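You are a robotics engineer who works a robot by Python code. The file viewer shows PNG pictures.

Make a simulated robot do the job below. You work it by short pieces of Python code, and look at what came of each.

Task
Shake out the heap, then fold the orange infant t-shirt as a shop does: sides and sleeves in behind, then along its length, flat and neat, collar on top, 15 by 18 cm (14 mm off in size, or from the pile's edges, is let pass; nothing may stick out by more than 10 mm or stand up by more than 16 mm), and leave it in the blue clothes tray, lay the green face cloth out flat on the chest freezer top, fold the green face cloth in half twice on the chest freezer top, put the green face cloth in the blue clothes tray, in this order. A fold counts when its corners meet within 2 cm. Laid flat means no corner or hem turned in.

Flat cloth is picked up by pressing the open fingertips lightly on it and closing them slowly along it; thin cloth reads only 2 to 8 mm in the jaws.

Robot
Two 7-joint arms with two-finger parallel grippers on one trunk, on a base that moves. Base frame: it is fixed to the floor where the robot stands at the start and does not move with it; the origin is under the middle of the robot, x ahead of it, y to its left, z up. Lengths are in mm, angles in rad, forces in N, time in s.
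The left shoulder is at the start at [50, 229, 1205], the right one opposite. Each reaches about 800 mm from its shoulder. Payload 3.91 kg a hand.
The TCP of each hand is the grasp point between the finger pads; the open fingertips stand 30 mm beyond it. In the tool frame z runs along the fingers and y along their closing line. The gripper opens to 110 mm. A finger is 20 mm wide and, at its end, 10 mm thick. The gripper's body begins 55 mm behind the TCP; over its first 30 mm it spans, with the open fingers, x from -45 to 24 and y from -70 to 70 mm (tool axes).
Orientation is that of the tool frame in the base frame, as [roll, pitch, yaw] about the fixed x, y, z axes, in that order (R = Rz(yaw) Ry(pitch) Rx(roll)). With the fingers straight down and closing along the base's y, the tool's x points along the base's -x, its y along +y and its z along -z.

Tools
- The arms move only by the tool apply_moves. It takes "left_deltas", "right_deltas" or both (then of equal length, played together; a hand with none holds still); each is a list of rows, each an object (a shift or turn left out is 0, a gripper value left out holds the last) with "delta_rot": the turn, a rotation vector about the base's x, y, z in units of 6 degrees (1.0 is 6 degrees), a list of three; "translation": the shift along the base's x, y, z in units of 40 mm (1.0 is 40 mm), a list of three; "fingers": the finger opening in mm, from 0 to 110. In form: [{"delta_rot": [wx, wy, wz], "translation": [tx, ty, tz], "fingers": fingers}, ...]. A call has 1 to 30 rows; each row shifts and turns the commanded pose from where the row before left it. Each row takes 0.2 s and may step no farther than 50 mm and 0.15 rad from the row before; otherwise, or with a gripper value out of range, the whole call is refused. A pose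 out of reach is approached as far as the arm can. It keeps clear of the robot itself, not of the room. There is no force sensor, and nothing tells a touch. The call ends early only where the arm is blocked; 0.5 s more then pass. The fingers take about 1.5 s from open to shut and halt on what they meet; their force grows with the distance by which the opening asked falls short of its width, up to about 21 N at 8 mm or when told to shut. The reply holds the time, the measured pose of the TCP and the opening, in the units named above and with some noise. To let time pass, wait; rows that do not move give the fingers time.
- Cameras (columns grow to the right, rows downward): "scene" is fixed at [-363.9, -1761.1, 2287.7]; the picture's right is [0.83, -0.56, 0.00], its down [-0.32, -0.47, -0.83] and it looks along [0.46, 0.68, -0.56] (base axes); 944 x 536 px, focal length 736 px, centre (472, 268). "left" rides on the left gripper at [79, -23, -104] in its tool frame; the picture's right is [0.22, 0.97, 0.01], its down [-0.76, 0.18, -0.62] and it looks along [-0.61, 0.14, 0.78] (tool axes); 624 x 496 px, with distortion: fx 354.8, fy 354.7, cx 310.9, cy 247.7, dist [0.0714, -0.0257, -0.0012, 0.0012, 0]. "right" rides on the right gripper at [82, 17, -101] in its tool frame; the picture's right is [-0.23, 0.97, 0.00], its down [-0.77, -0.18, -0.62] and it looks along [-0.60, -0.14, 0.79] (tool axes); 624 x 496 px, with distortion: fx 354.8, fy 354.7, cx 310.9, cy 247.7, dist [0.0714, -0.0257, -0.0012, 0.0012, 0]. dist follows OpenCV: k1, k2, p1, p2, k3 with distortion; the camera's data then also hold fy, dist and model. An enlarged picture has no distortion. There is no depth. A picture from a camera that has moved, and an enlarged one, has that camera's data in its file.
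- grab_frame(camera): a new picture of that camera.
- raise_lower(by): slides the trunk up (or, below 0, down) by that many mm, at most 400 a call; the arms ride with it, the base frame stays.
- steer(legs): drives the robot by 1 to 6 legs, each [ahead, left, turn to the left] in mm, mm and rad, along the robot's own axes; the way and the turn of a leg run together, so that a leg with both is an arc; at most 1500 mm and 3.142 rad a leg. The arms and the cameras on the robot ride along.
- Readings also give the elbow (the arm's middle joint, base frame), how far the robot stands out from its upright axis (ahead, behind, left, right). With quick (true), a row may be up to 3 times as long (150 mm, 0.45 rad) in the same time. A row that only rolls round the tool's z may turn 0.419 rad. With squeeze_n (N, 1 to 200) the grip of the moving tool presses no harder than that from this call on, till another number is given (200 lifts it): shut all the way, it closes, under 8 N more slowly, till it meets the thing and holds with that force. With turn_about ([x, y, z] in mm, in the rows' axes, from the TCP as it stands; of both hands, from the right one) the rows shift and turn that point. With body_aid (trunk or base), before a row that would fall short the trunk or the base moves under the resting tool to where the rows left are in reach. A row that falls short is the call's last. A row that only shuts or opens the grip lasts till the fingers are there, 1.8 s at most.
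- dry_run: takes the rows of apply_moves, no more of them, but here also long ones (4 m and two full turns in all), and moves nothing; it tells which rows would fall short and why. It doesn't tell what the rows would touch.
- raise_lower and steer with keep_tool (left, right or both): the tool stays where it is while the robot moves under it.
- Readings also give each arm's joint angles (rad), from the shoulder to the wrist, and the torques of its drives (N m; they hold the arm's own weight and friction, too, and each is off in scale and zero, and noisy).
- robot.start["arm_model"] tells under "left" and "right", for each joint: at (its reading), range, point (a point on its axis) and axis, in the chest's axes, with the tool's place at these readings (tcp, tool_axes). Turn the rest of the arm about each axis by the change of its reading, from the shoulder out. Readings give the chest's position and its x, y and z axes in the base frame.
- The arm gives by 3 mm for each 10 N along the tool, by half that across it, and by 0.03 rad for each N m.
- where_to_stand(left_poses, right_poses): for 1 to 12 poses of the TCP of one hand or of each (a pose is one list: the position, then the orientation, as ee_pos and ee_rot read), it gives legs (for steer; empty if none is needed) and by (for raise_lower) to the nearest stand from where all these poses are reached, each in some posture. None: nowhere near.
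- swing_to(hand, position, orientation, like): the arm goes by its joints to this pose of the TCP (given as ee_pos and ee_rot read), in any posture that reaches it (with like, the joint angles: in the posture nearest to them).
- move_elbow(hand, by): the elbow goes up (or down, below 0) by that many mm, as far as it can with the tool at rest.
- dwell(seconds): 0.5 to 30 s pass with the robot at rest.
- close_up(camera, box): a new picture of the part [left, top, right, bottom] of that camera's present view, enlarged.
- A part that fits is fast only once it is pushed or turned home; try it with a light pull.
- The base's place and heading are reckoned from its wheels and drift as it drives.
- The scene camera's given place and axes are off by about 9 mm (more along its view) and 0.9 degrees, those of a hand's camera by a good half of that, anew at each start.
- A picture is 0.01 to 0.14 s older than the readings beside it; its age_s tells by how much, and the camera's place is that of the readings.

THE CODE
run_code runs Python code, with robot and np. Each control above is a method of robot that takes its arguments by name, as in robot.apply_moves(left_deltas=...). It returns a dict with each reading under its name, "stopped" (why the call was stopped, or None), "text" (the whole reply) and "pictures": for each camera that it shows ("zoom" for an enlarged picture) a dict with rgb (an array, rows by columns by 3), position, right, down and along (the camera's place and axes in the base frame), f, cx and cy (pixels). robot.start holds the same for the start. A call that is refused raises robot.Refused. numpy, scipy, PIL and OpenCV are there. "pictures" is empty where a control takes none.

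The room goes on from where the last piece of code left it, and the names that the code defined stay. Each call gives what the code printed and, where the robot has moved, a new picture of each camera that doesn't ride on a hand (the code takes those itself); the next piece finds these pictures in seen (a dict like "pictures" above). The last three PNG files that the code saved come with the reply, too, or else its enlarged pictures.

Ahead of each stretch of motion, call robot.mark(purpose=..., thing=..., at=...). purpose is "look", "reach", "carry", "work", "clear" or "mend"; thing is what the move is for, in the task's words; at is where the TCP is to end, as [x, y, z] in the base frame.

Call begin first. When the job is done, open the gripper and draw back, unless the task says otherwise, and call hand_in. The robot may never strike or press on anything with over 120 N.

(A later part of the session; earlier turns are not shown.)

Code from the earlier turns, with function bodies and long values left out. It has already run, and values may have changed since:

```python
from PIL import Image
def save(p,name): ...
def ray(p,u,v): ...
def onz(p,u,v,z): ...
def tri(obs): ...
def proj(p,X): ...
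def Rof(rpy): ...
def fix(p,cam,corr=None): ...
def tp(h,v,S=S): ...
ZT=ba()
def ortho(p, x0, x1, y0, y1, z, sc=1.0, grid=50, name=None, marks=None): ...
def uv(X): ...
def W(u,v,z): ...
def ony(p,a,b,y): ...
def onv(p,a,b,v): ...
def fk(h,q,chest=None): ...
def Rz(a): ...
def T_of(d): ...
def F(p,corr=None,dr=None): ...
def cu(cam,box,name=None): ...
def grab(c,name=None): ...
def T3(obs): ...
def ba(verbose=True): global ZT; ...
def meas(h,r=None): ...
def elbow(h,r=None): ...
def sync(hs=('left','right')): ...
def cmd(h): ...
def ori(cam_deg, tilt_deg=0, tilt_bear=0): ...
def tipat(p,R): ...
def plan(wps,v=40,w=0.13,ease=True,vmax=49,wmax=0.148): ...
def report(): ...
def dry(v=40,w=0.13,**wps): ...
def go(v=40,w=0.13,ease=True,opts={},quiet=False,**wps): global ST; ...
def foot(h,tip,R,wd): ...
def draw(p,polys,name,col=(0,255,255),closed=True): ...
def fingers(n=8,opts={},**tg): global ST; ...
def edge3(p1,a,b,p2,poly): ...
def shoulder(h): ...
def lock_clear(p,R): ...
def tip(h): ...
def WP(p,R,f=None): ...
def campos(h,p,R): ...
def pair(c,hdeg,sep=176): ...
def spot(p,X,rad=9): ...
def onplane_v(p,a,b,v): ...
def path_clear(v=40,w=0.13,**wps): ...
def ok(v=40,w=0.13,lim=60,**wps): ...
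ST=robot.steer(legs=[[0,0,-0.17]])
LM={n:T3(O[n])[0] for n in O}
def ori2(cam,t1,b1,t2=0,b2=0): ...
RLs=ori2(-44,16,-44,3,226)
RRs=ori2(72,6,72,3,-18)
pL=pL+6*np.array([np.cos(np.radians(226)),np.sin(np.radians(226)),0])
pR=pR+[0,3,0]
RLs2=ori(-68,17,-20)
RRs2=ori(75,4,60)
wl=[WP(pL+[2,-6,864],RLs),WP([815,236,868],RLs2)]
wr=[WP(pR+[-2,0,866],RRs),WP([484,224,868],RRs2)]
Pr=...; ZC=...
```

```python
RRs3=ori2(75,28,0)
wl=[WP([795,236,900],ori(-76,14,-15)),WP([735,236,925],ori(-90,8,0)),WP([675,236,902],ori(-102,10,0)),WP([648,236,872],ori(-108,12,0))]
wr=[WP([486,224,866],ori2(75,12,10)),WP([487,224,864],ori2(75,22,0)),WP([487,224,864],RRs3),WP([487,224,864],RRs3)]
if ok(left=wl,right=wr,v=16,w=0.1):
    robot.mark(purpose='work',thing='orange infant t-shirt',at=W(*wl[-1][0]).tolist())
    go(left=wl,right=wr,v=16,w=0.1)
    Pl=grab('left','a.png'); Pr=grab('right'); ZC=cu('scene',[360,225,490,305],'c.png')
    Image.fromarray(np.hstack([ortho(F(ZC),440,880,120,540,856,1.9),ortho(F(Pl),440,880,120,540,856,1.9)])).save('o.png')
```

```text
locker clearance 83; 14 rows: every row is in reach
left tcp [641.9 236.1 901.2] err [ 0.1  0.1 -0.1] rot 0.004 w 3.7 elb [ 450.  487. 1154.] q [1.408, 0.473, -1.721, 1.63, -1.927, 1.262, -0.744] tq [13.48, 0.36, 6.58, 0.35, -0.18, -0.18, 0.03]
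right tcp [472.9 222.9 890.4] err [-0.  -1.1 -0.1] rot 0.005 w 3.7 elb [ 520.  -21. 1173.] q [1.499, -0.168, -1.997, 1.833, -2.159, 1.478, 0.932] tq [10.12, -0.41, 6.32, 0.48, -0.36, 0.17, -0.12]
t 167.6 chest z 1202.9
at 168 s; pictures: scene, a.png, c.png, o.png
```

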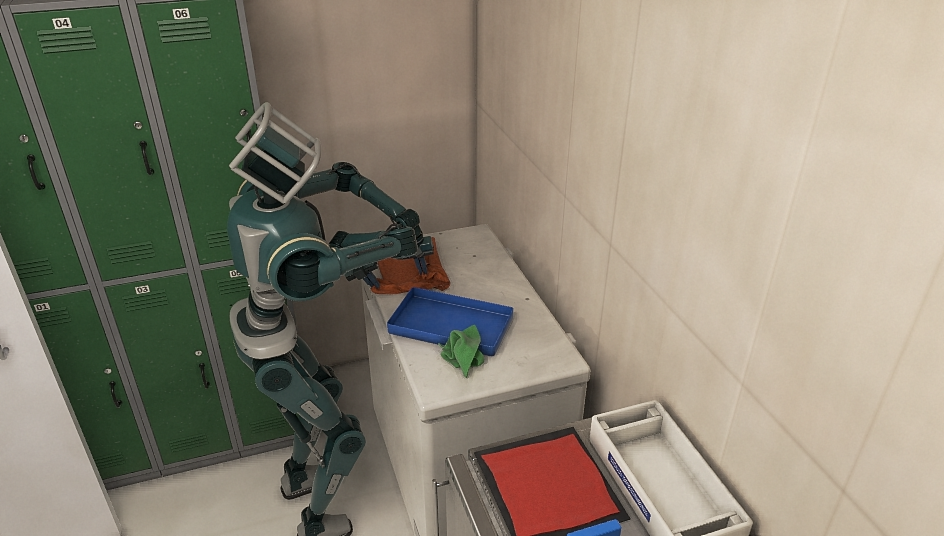

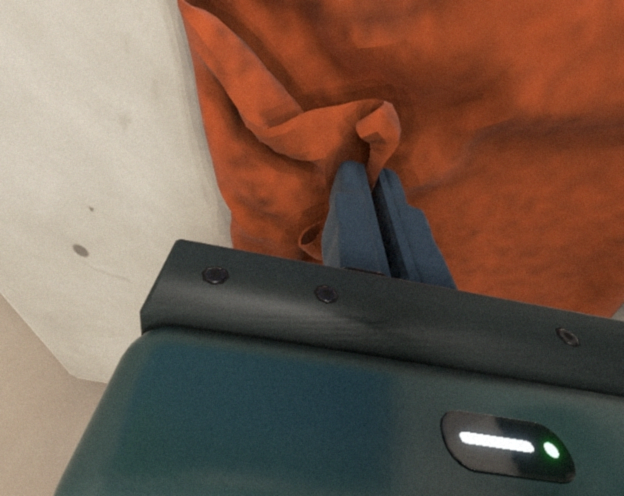

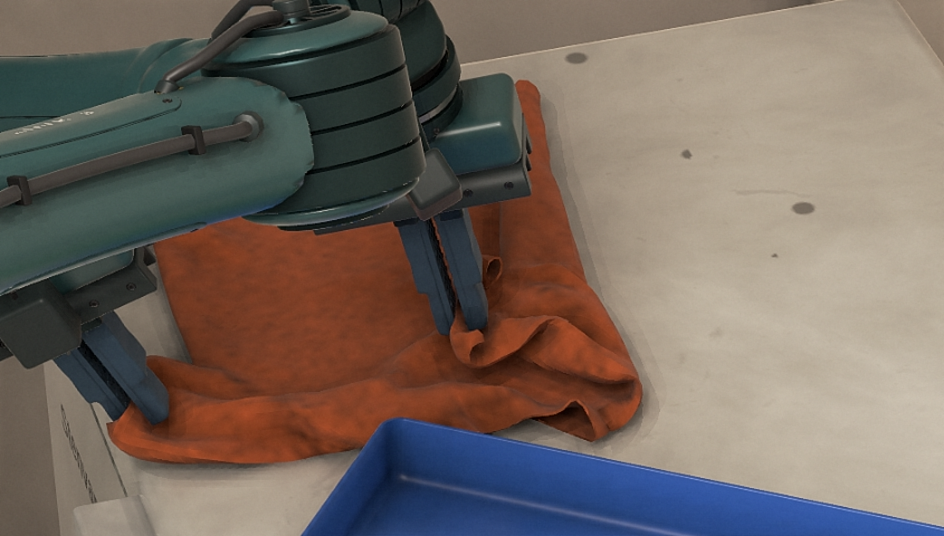

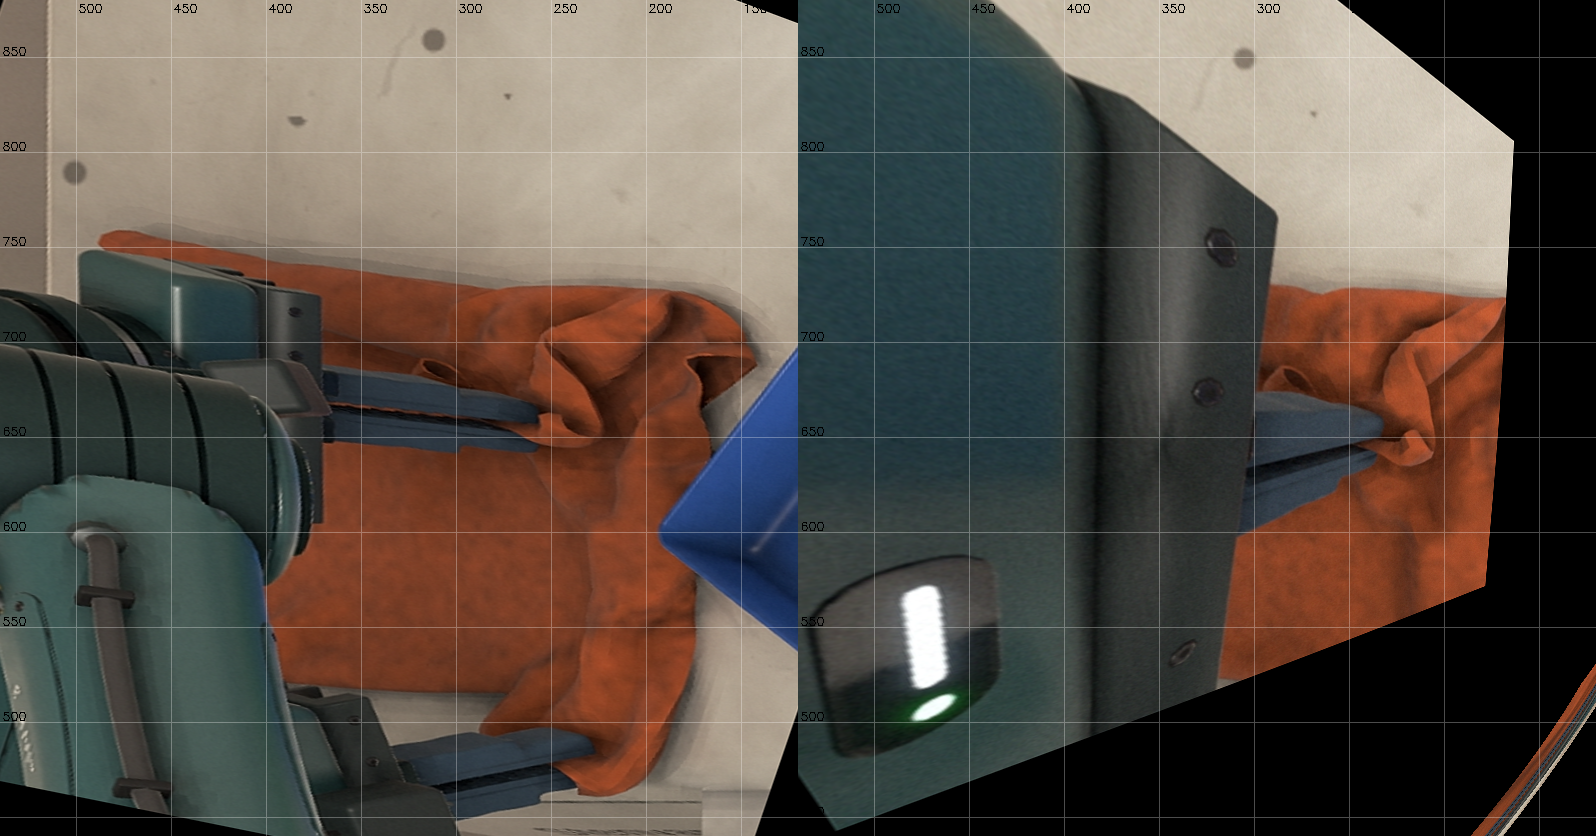

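```python
RL5=ori(-104,8,0); RL6=ori(-98,5,0)
go(left=[WP([640,246,868],RL5)],v=6,quiet=True)
cu('scene',[400,250,470,295],'a.png')
wl=[WP([627,247,867],RL5,24),WP([600,250,866],RL6,28),WP([596,255,905],RL6,36)]
if ok(left=wl,v=[3,10,20]):
    robot.mark(purpose='clear',thing='orange infant t-shirt',at=W(*wl[-1][0]).tolist())
    go(left=wl,v=[3.5,10,20])
    Pl=grab('left','b.png'); ZC=cu('scene',[385,230,475,300],'c.png')
```

```text
locker clearance 74; 10 rows: every row is in reach
left tcp [593.5 254.7 935.1] err [ 0.1 -0.3  0.2] rot 0.005 w 38.5 elb [ 433.  516. 1167.] q [1.445, 0.583, -1.663, 1.798, -1.789, 1.4, -0.562] tq [13.06, -0.16, 6.6, 0.28, -0.11, 0.01, 0.09]
right tcp [473.  222.8 890.4] err [ 0.1 -1.2 -0.1] rot 0.005 w 3.7 elb [ 520.  -21. 1173.] q [1.499, -0.168, -1.997, 1.833, -2.159, 1.478, 0.932] tq [10.43, -0.48, 6.33, 0.57, -0.35, 0.16, -0.12]
t 171.9 chest z 1202.9
at 172 s; pictures: scene, a.png, b.png, c.png
```

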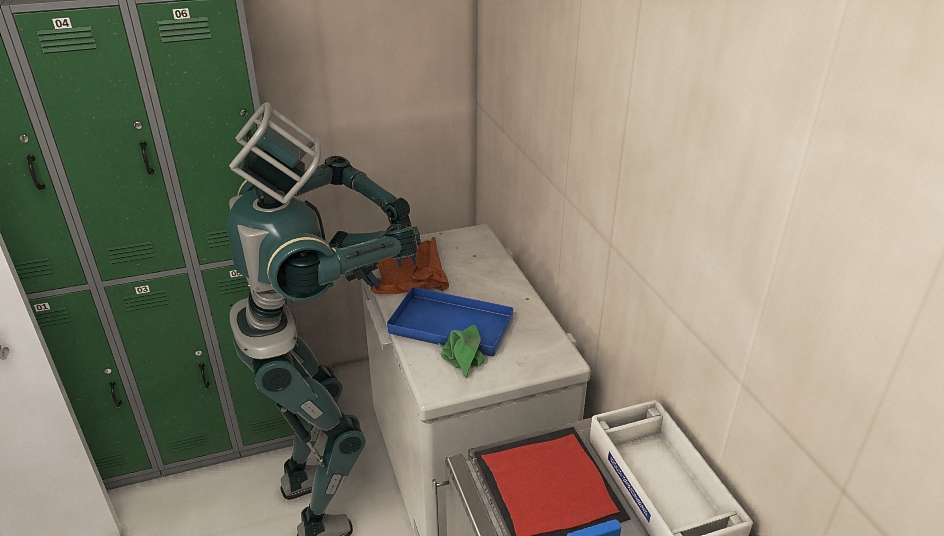

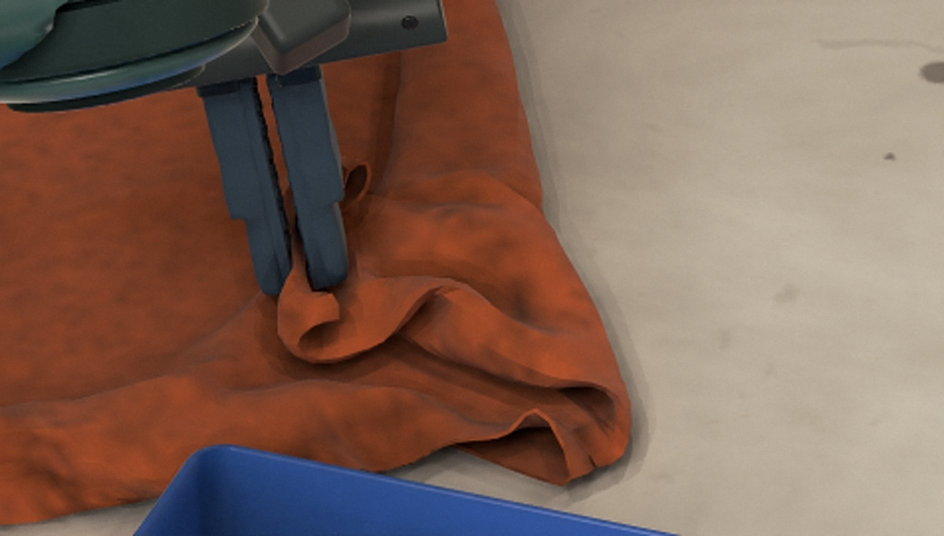

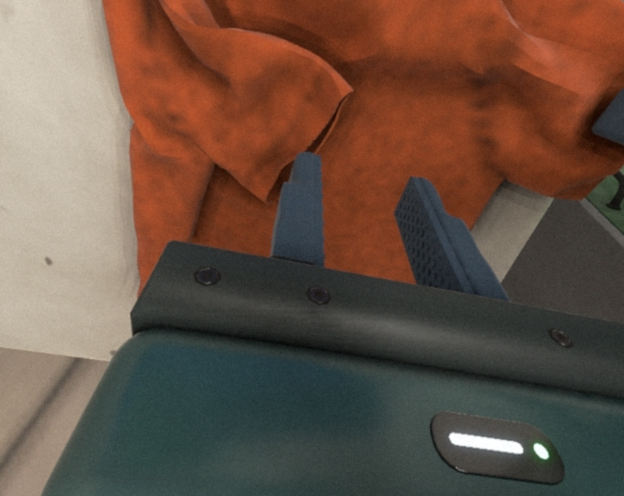

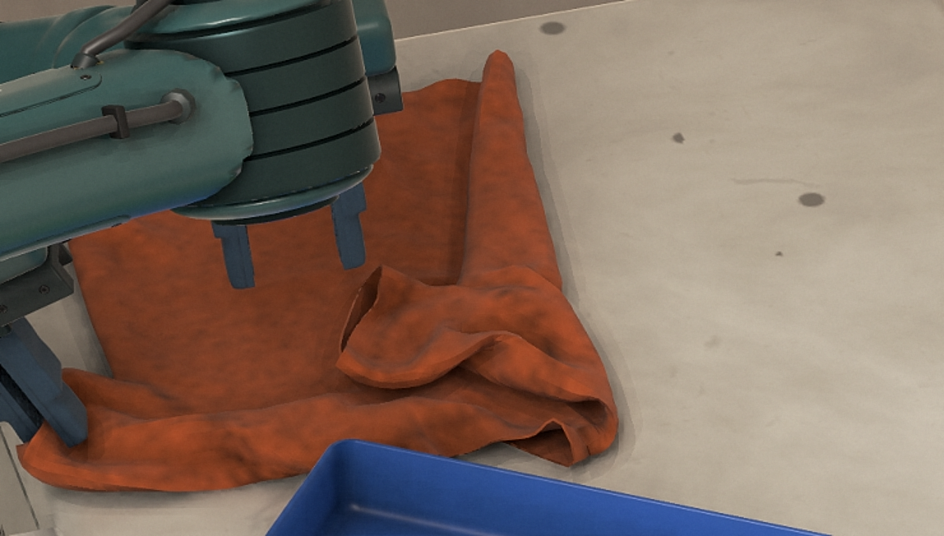

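```python
RL7=ori(-90,0,0)
wl=[WP([680,340,925],ori(-94,2,0),50),WP([732,440,915],RL7,56)]
if ok(left=wl):
    robot.mark(purpose='reach',thing='orange infant t-shirt',at=W(732,450,895).tolist())
    go(left=wl)
    Pl=grab('left'); LH=cu('left',[150,0,500,280],'a.png'); ZC=cu('scene',[385,230,475,300],'c.png')
    ortho(F(ZC),480,800,130,520,858,2.4,name='o.png',grid=25)
```

```text
locker clearance 73; 7 rows: every row is in reach
left tcp [731.8 441.1 944.8] err [-0.2  1.1 -0.2] rot 0.005 w 55.7 elb [ 441.  506. 1171.] q [1.456, 0.545, -1.583, 0.923, -1.602, 1.454, -1.285] tq [15.98, 0.12, 5.34, -0.01, 0.02, 0.06, 0.09]
right tcp [472.9 222.9 890.4] err [-0.  -1.1 -0.1] rot 0.005 w 3.7 elb [ 520.  -21. 1173.] q [1.499, -0.168, -1.997, 1.833, -2.159, 1.478, 0.932] tq [10.37, -0.02, 6.32, 0.58, -0.36, 0.18, -0.11]
t 174.0 chest z 1202.9
at 174 s; pictures: scene, a.png, c.png, o.png
```

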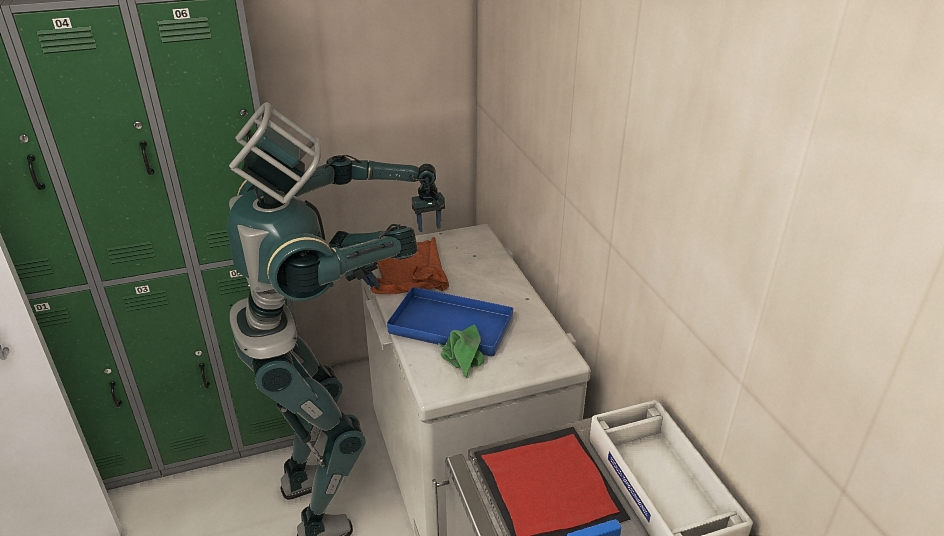

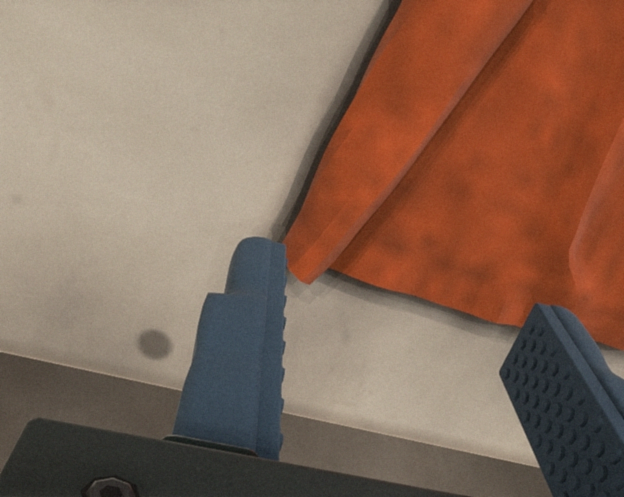

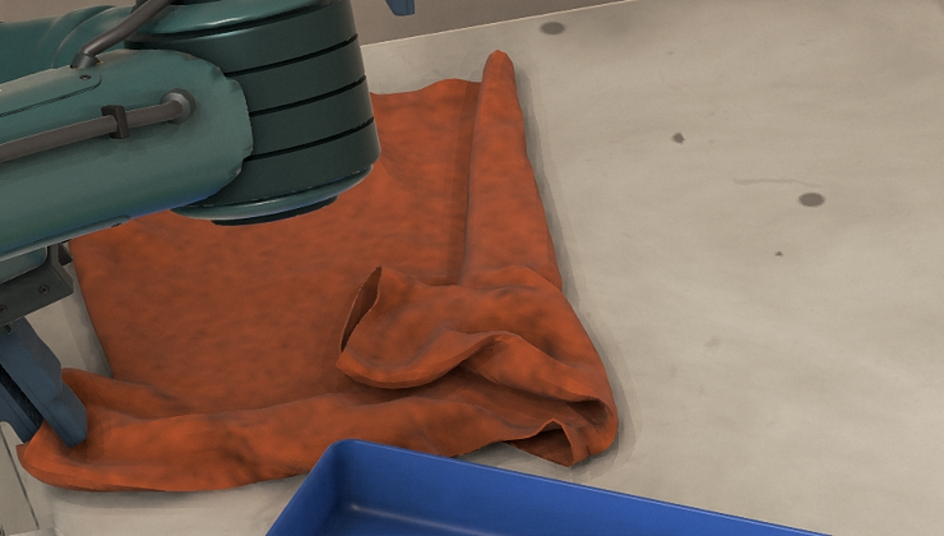

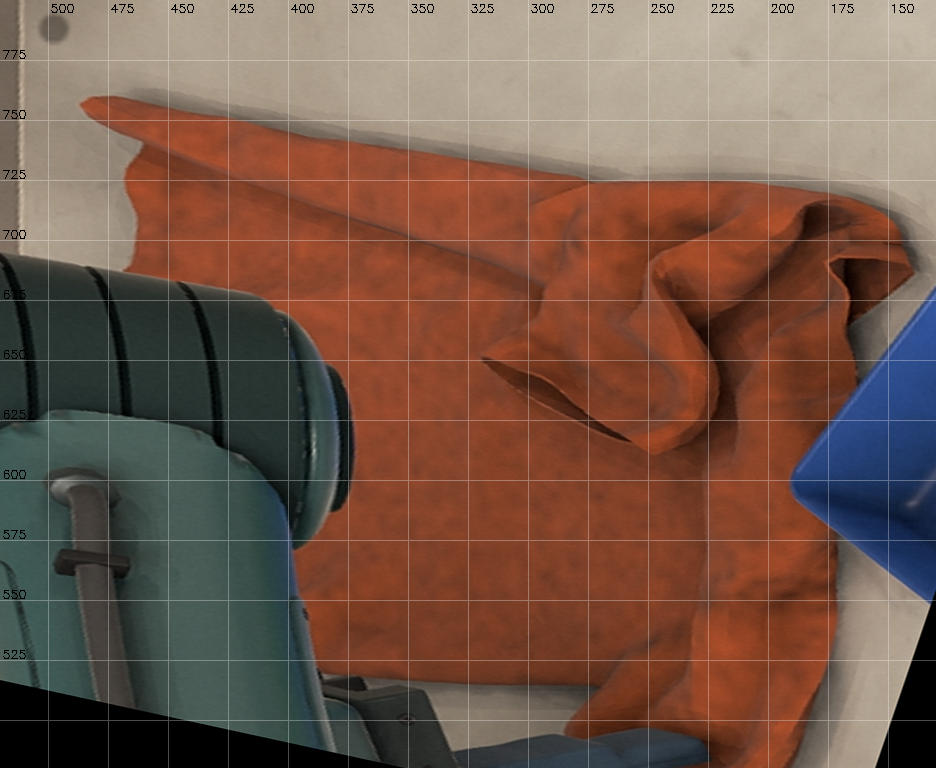

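```python
print('tip',T3([(LH,306,283),(ZC,498,50)]))
for a,b in ((340,252),(400,175),(470,80)): print('edge',edge3(LH,a,b,ZC,[(490,55),(483,75),(476,120),(469,190),(465,250),(461,285)]))
for a,b in ((288,240),(315,175),(350,100),(395,10)): print('fold',onz(F(LH),a,b,856).round(1))
for a,b in ((335,272),(440,298),(520,325)): print('hem',onz(F(LH),a,b,852).round(1))
print(onz(F(LH),154,344,ZT)-LM['sp7'])
```

```text
tip (array([749.5, 457.5, 875.7]), [0.4, 0.4])
edge (array([738.3, 457.4, 847.5]), np.float64(0.0))
edge (array([728.6, 429.1, 852. ]), np.float64(0.0))
edge (array([719.3, 401.3, 854.4]), np.float64(0.0))
fold [756.1 454.  856. ]
fold [753.  433.7 856. ]
fold [748.8 412.8 856. ]
fold [743.8 391.1 856. ]
hem [738.7 462.4 852. ]
hem [702.8 463.1 852. ]
hem [672.9 466.2 852. ]
[-0.2254644  -7.00343147  0.07070045]
at 174 s; pictures: none, as the robot has not moved
```

```python
go(left=[WP([741,443,880],RL7,50),WP([741,443,859],RL7,48)],v=[20,12],quiet=True)
robot.mark(purpose='work',thing='orange infant t-shirt',at=W(695,443,892).tolist())
fingers(6,left=0)
cu('left',[200,60,520,320],'a.png')
RL8=ori(-90,0,0)
wl=[WP([722,443,866],RL8),WP([694,443,862],RL8)]
if ST['left_gripper_width']>1.5 and ok(left=wl,v=10):
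    go(left=wl,v=10)
    LH=cu('left',[150,0,500,280],'b.png'); ZC=cu('scene',[385,230,475,300])
    ortho(F(ZC),480,800,130,520,858,2.4,name='o.png',grid=25)
```

```text
left tcp [741.3 442.7 888.6] err [ 0.3 -0.3 -0.4] rot 0.004 w 2.9 elb [ 450.  481. 1143.] q [1.363, 0.456, -1.593, 0.747, -1.618, 1.358, -1.367] tq [16.69, 0.97, 4.18, -0.24, -0.07, 0.03, 0.09]
right tcp [472.9 222.9 890.4] err [-0.  -1.1 -0.1] rot 0.005 w 3.7 elb [ 520.  -21. 1173.] q [1.499, -0.168, -1.997, 1.833, -2.159, 1.478, 0.932] tq [10.36, -0.34, 6.35, 0.58, -0.35, 0.17, -0.11]
t 177.9 chest z 1202.9
locker clearance 66; 6 rows: every row is in reach
left tcp [693.3 442.8 892. ] err [-0.7 -0.2  0. ] rot 0.003 w 2.9 elb [ 416.  534. 1154.] q [1.379, 0.661, -1.644, 1.136, -1.634, 1.335, -1.178] tq [14.85, 1.12, 5.68, -0.48, -0.03, 0.11, 0.12]
right tcp [473.  222.9 890.3] err [ 0.1 -1.1 -0.2] rot 0.005 w 3.7 elb [ 520.  -21. 1174.] q [1.497, -0.169, -2.0, 1.831, -2.162, 1.477, 0.932] tq [10.44, -0.58, 6.42, 0.63, -0.33, 0.22, -0.12]
t 179.5 chest z 1204.0
at 180 s; pictures: scene, a.png, b.png, o.png
```

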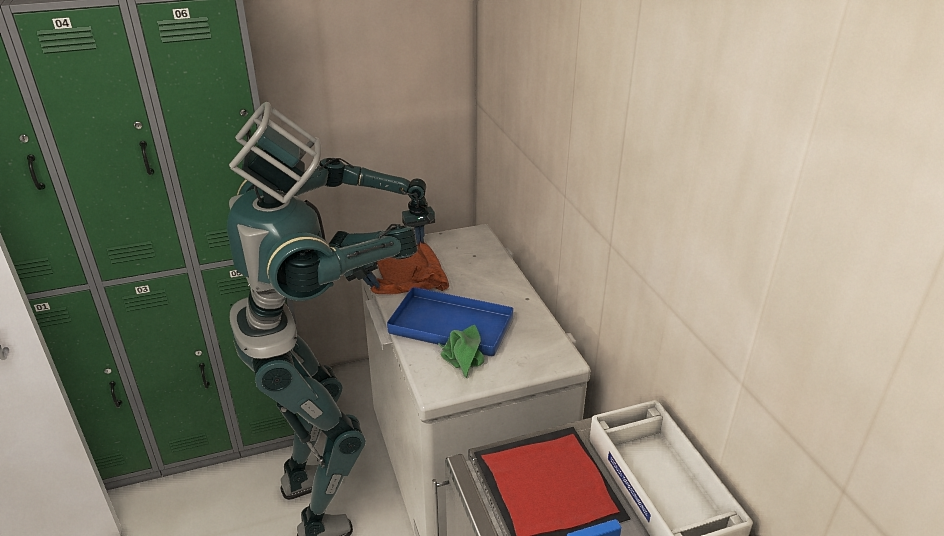

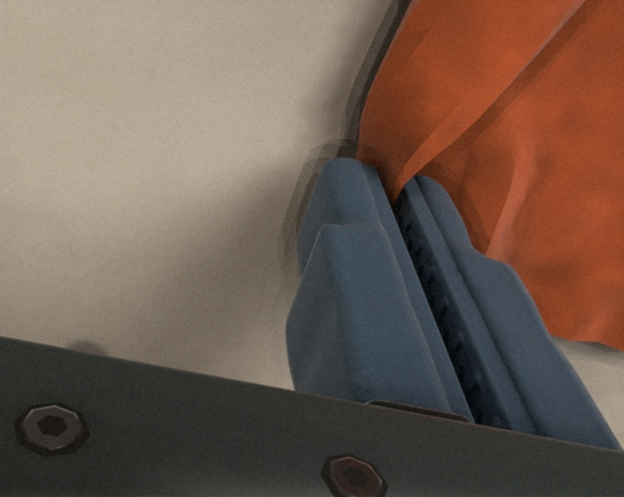

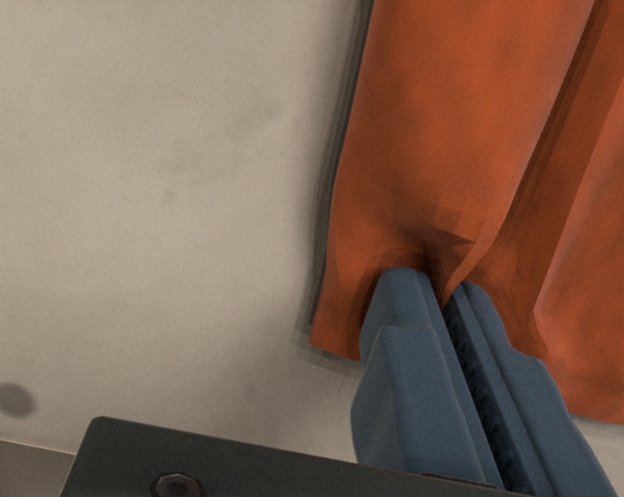

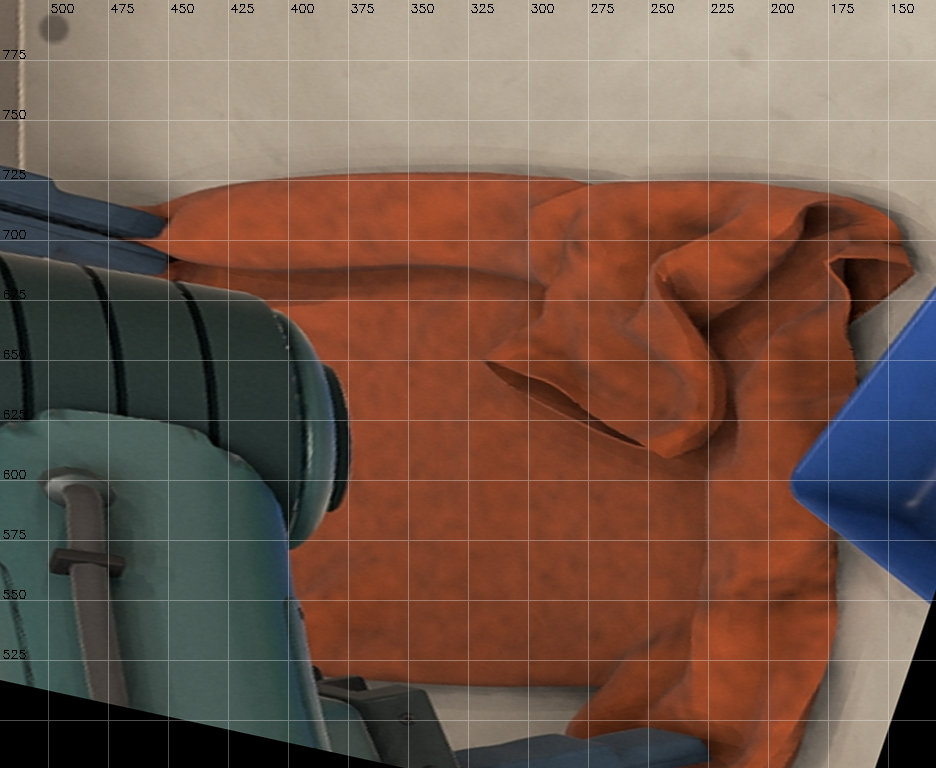

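```python
RL9=ori(-90,5,180)
wl=[WP([685,443,862],ori(-90,3,180),18),WP([675,443,864],RL9,22),WP([680,443,895],RL9,30),WP([745,420,1010],ori(-60,6,0),60)]
if ok(left=wl,v=[3,8,20,35]):
    robot.mark(purpose='clear',thing='orange infant t-shirt',at=W(*wl[-1][0]).tolist())
    go(left=wl,v=[3,8,20,35])
    Pl=grab('left','b.png'); ZC=cu('scene',[385,230,475,300],'c.png')
    Image.fromarray(np.hstack([ortho(F(ZC),480,800,130,520,858,2,grid=25),ortho(F(Pl),480,800,130,520,856,2,grid=25)])).save('o.png')
```

```text
locker clearance 65; 11 rows: every row is in reach
left tcp [ 742.1  419.5 1040.3] err [ 0.2 -0.5  0.5] rot 0.002 w 60.3 elb [ 437.  514. 1214.] q [1.607, 0.576, -1.552, 1.058, -1.602, 1.522, -0.661] tq [16.21, 0.18, 6.0, -0.15, -0.06, -0.18, 0.17]
right tcp [472.9 222.9 890.4] err [-0.  -1.1 -0.1] rot 0.005 w 3.7 elb [ 519.  -20. 1174.] q [1.497, -0.169, -2.0, 1.831, -2.162, 1.477, 0.932] tq [10.47, -0.02, 6.37, 0.69, -0.37, 0.15, -0.12]
t 182.2 chest z 1204.0
at 182 s; pictures: scene, b.png, c.png, o.png
```

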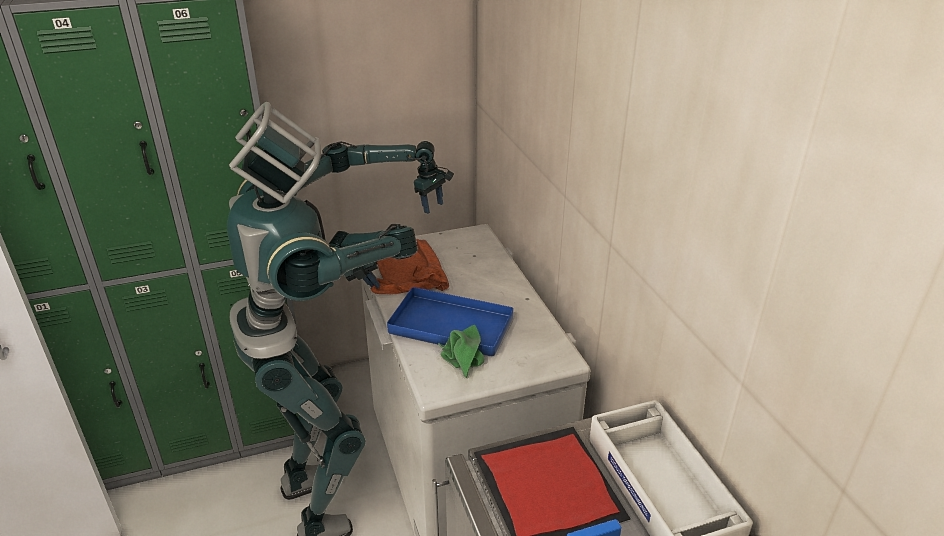

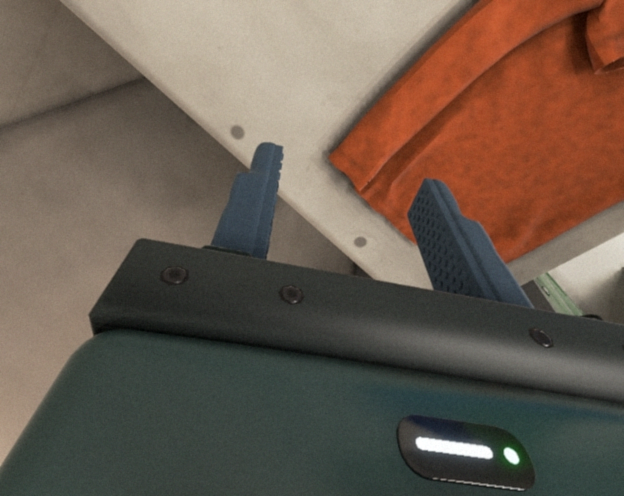

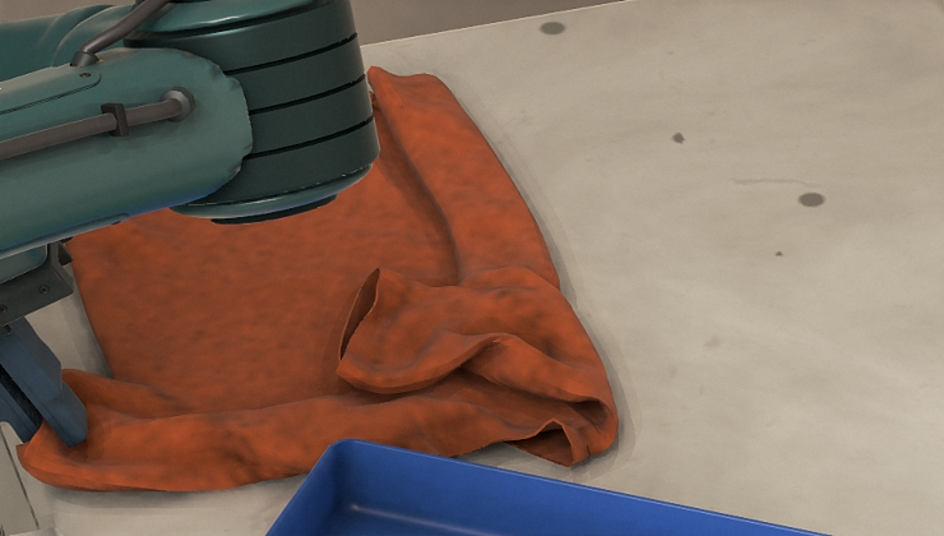

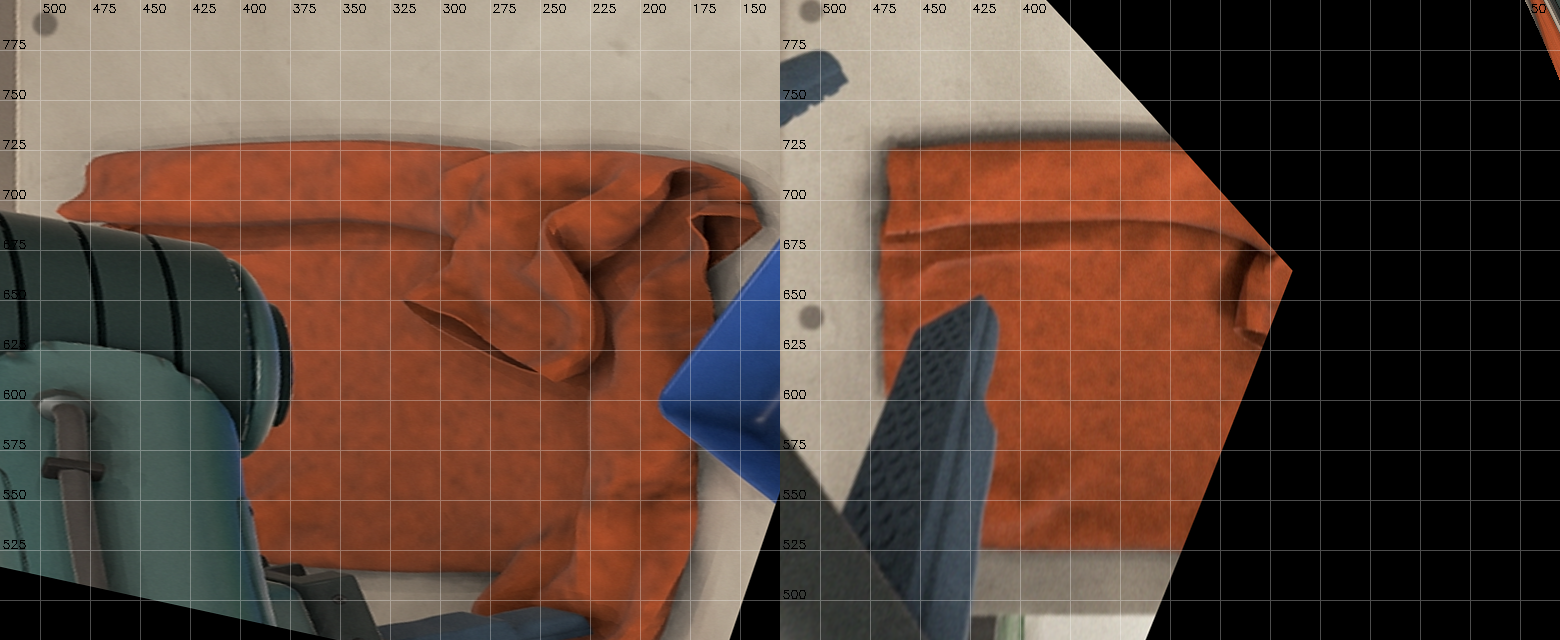

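```python
wr=[WP([503,225,900],ori2(78,22,0)),WP([565,227,930],ori2(88,10,0)),WP([628,230,912],ori2(98,0,0)),WP([661,232,884],ori2(104,6,180))]
if ok(right=wr,v=16,w=0.1):
    robot.mark(purpose='work',thing='orange infant t-shirt',at=W(*wr[-1][0]).tolist())
    go(right=wr,v=16,w=0.1)
    Pl=grab('left'); Pr=grab('right','a.png'); ZC=cu('scene',[375,230,475,300],'c.png')
    Image.fromarray(np.hstack([ortho(F(ZC),480,800,130,520,858,2,grid=25),ortho(F(Pl),480,800,130,520,856,2,grid=25)])).save('o.png')
```

```text
locker clearance 999; 16 rows: every row is in reach
left tcp [ 741.9  419.6 1040. ] err [ 0.1 -0.4  0.2] rot 0.002 w 60.3 elb [ 437.  515. 1214.] q [1.606, 0.578, -1.552, 1.059, -1.602, 1.52, -0.661] tq [16.04, -0.16, 5.84, -0.34, -0.08, -0.08, 0.07]
right tcp [663.6 231.4 913.8] err [-0.5 -0.6 -0. ] rot 0.002 w 3.7 elb [ 514.  -12. 1156.] q [1.419, -0.194, -1.702, 0.728, -1.506, 1.445, -0.799] tq [15.04, -0.42, 4.56, 0.42, 0.05, -0.18, -0.1]
t 185.7 chest z 1204.0
at 186 s; pictures: scene, a.png, c.png, o.png
```

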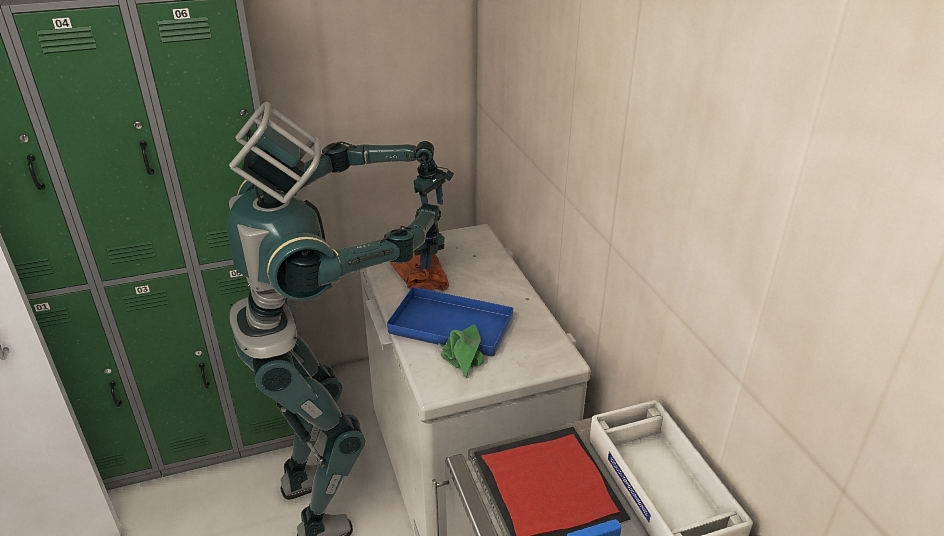

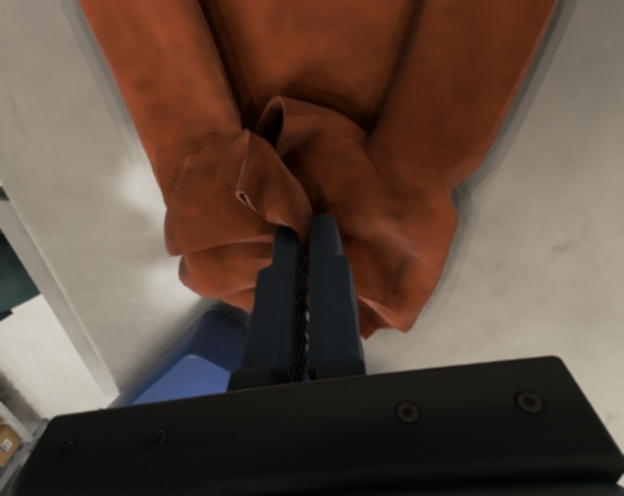

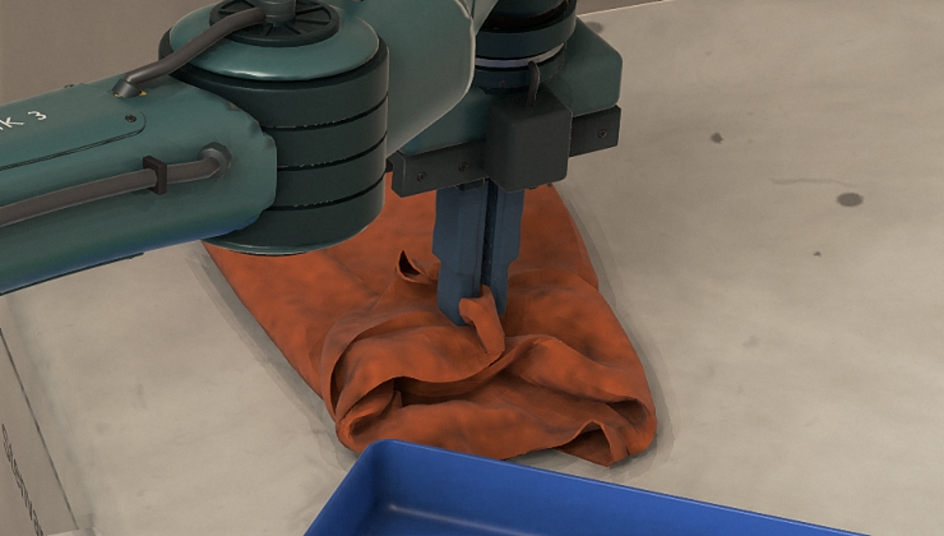

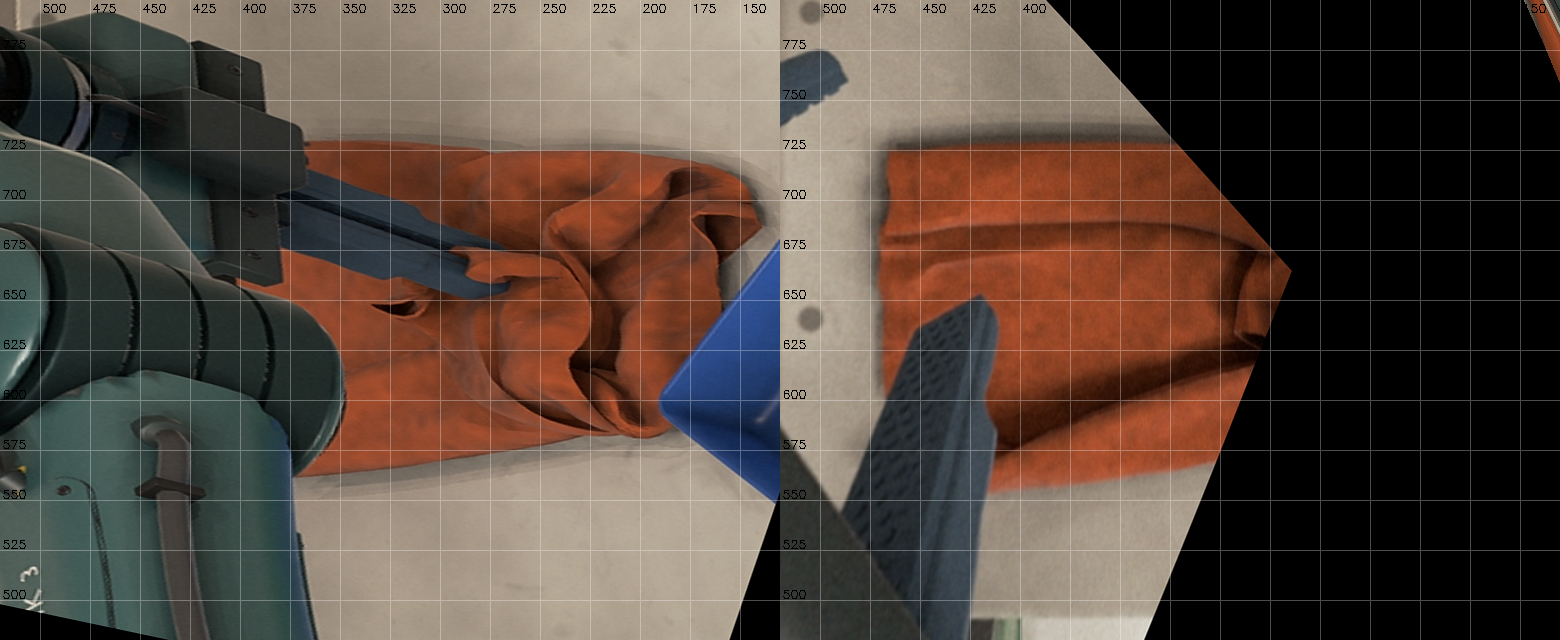

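```python
R5_=ori2(102,5,180); R6_=ori2(98,0,0)
wr=[WP([659,238,878],R5_),WP([671,239,877],R5_,24),WP([696,243,877],R6_,28),WP([692,250,915],R6_,40)]
RN=ori2(90,30,90)
wr2=[WP([600,350,950],ori2(92,22,75),52),WP([556,420,920],RN,54)]
wl=[WP(tip('left'),cmd('left')[1])]*4+[WP([752,400,1080],ori(-40,10,0),70),WP([760,380,1120],ori(-20,12,0),80)]
if ok(right=wr+wr2,left=wl,v=[5,3.5,10,20,35,35]):
    robot.mark(purpose='reach',thing='orange infant t-shirt',at=W(556,425,890).tolist())
    go(right=wr+wr2,left=wl,v=[5,3.5,10,20,35,35])
    Pl=grab('left','b.png'); Pr=grab('right','a.png')
    Image.fromarray(np.hstack([ortho(F(Pr),480,800,130,520,858,2,grid=25),ortho(F(Pl),480,800,130,520,856,2,grid=25)])).save('o.png')
```

```text
locker clearance 74; 17 rows: every row is in reach
left tcp [ 754.2  379.4 1149. ] err [ 0.4 -0.6 -0.3] rot 0.006 w 80.3 elb [ 446.  491. 1262.] q [1.773, 0.487, -1.491, 1.03, -1.599, 1.627, 0.098] tq [15.97, 0.31, 5.54, -0.5, -0.2, -0.18, 0.15]
right tcp [556.  404.  945.7] err [-0.  -1.  -0.3] rot 0.004 w 53.5 elb [ 500.   16. 1144.] q [1.367, -0.29, -1.635, 1.045, -1.658, 0.949, -0.155] tq [12.99, -2.3, 6.34, 0.85, 0.05, -0.66, -0.08]
t 190.2 chest z 1204.0
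at 190 s; pictures: scene, b.png, a.png, o.png
```

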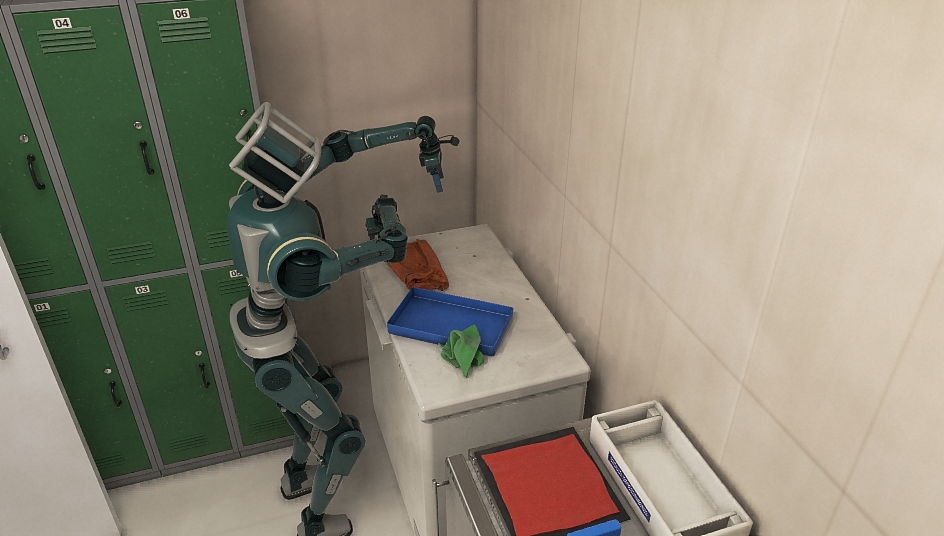

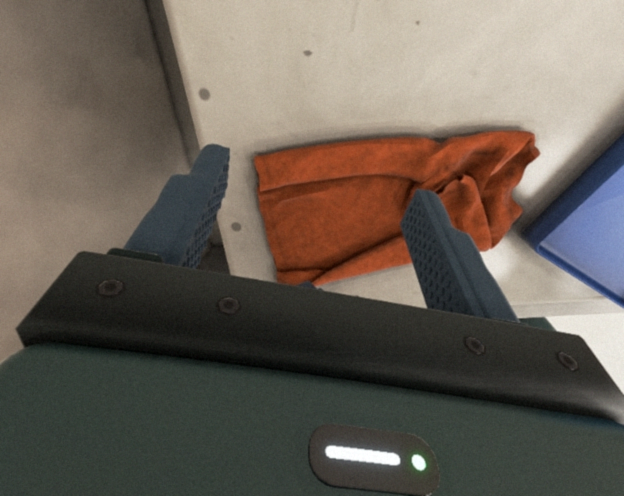

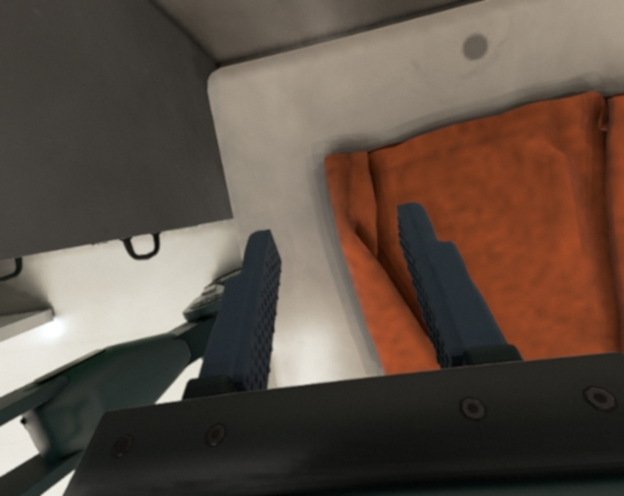

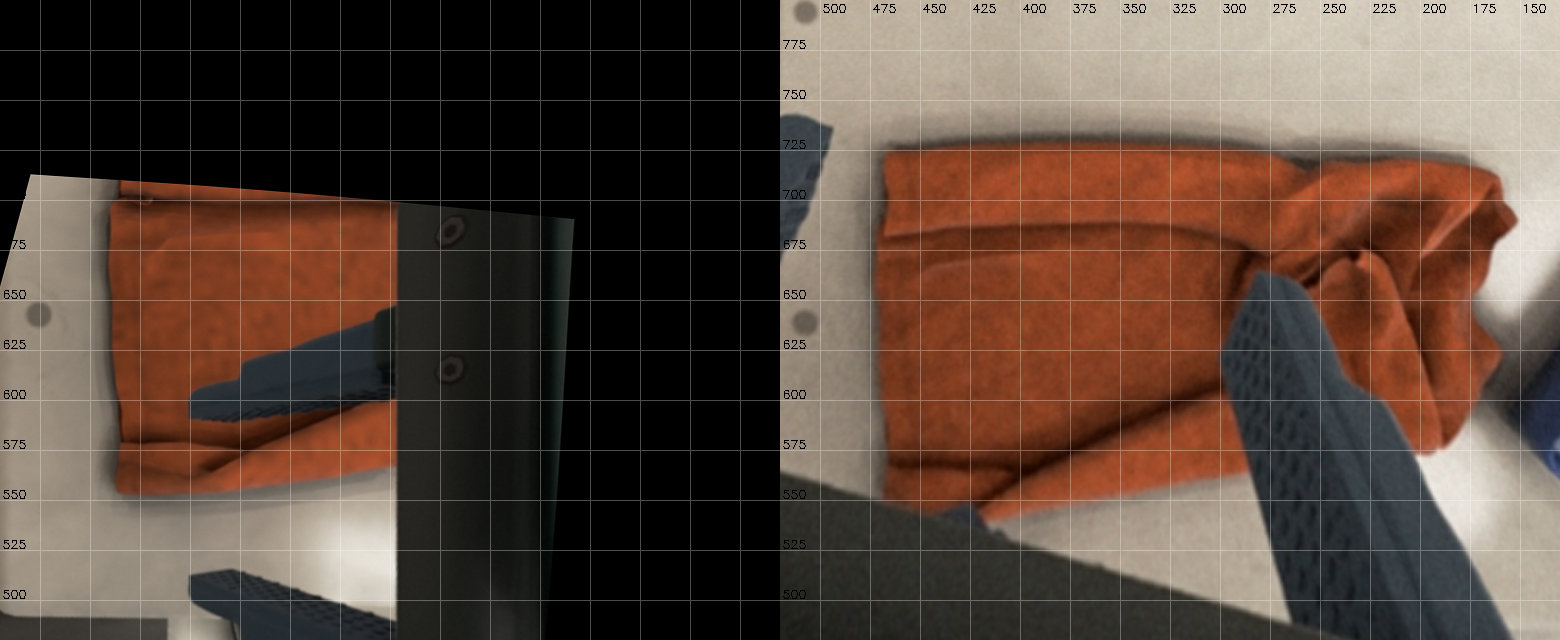

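```python
RH=cu('right',[280,120,460,340],'a.png'); LH=cu('left',[260,220,400,310],'b.png'); ZC=cu('scene',[385,230,465,295],'c.png')
print(onz(F(Pr),475,47,ZT)-LM['sp3'], onz(F(Pl),236,227,ZT)-LM['sp3'])
```

```text
[12.00131339 -6.76166575 -0.52929955] [ 0.75545948 -0.29026003 -0.52929955]
at 190 s; pictures: a.png, b.png, c.png
```

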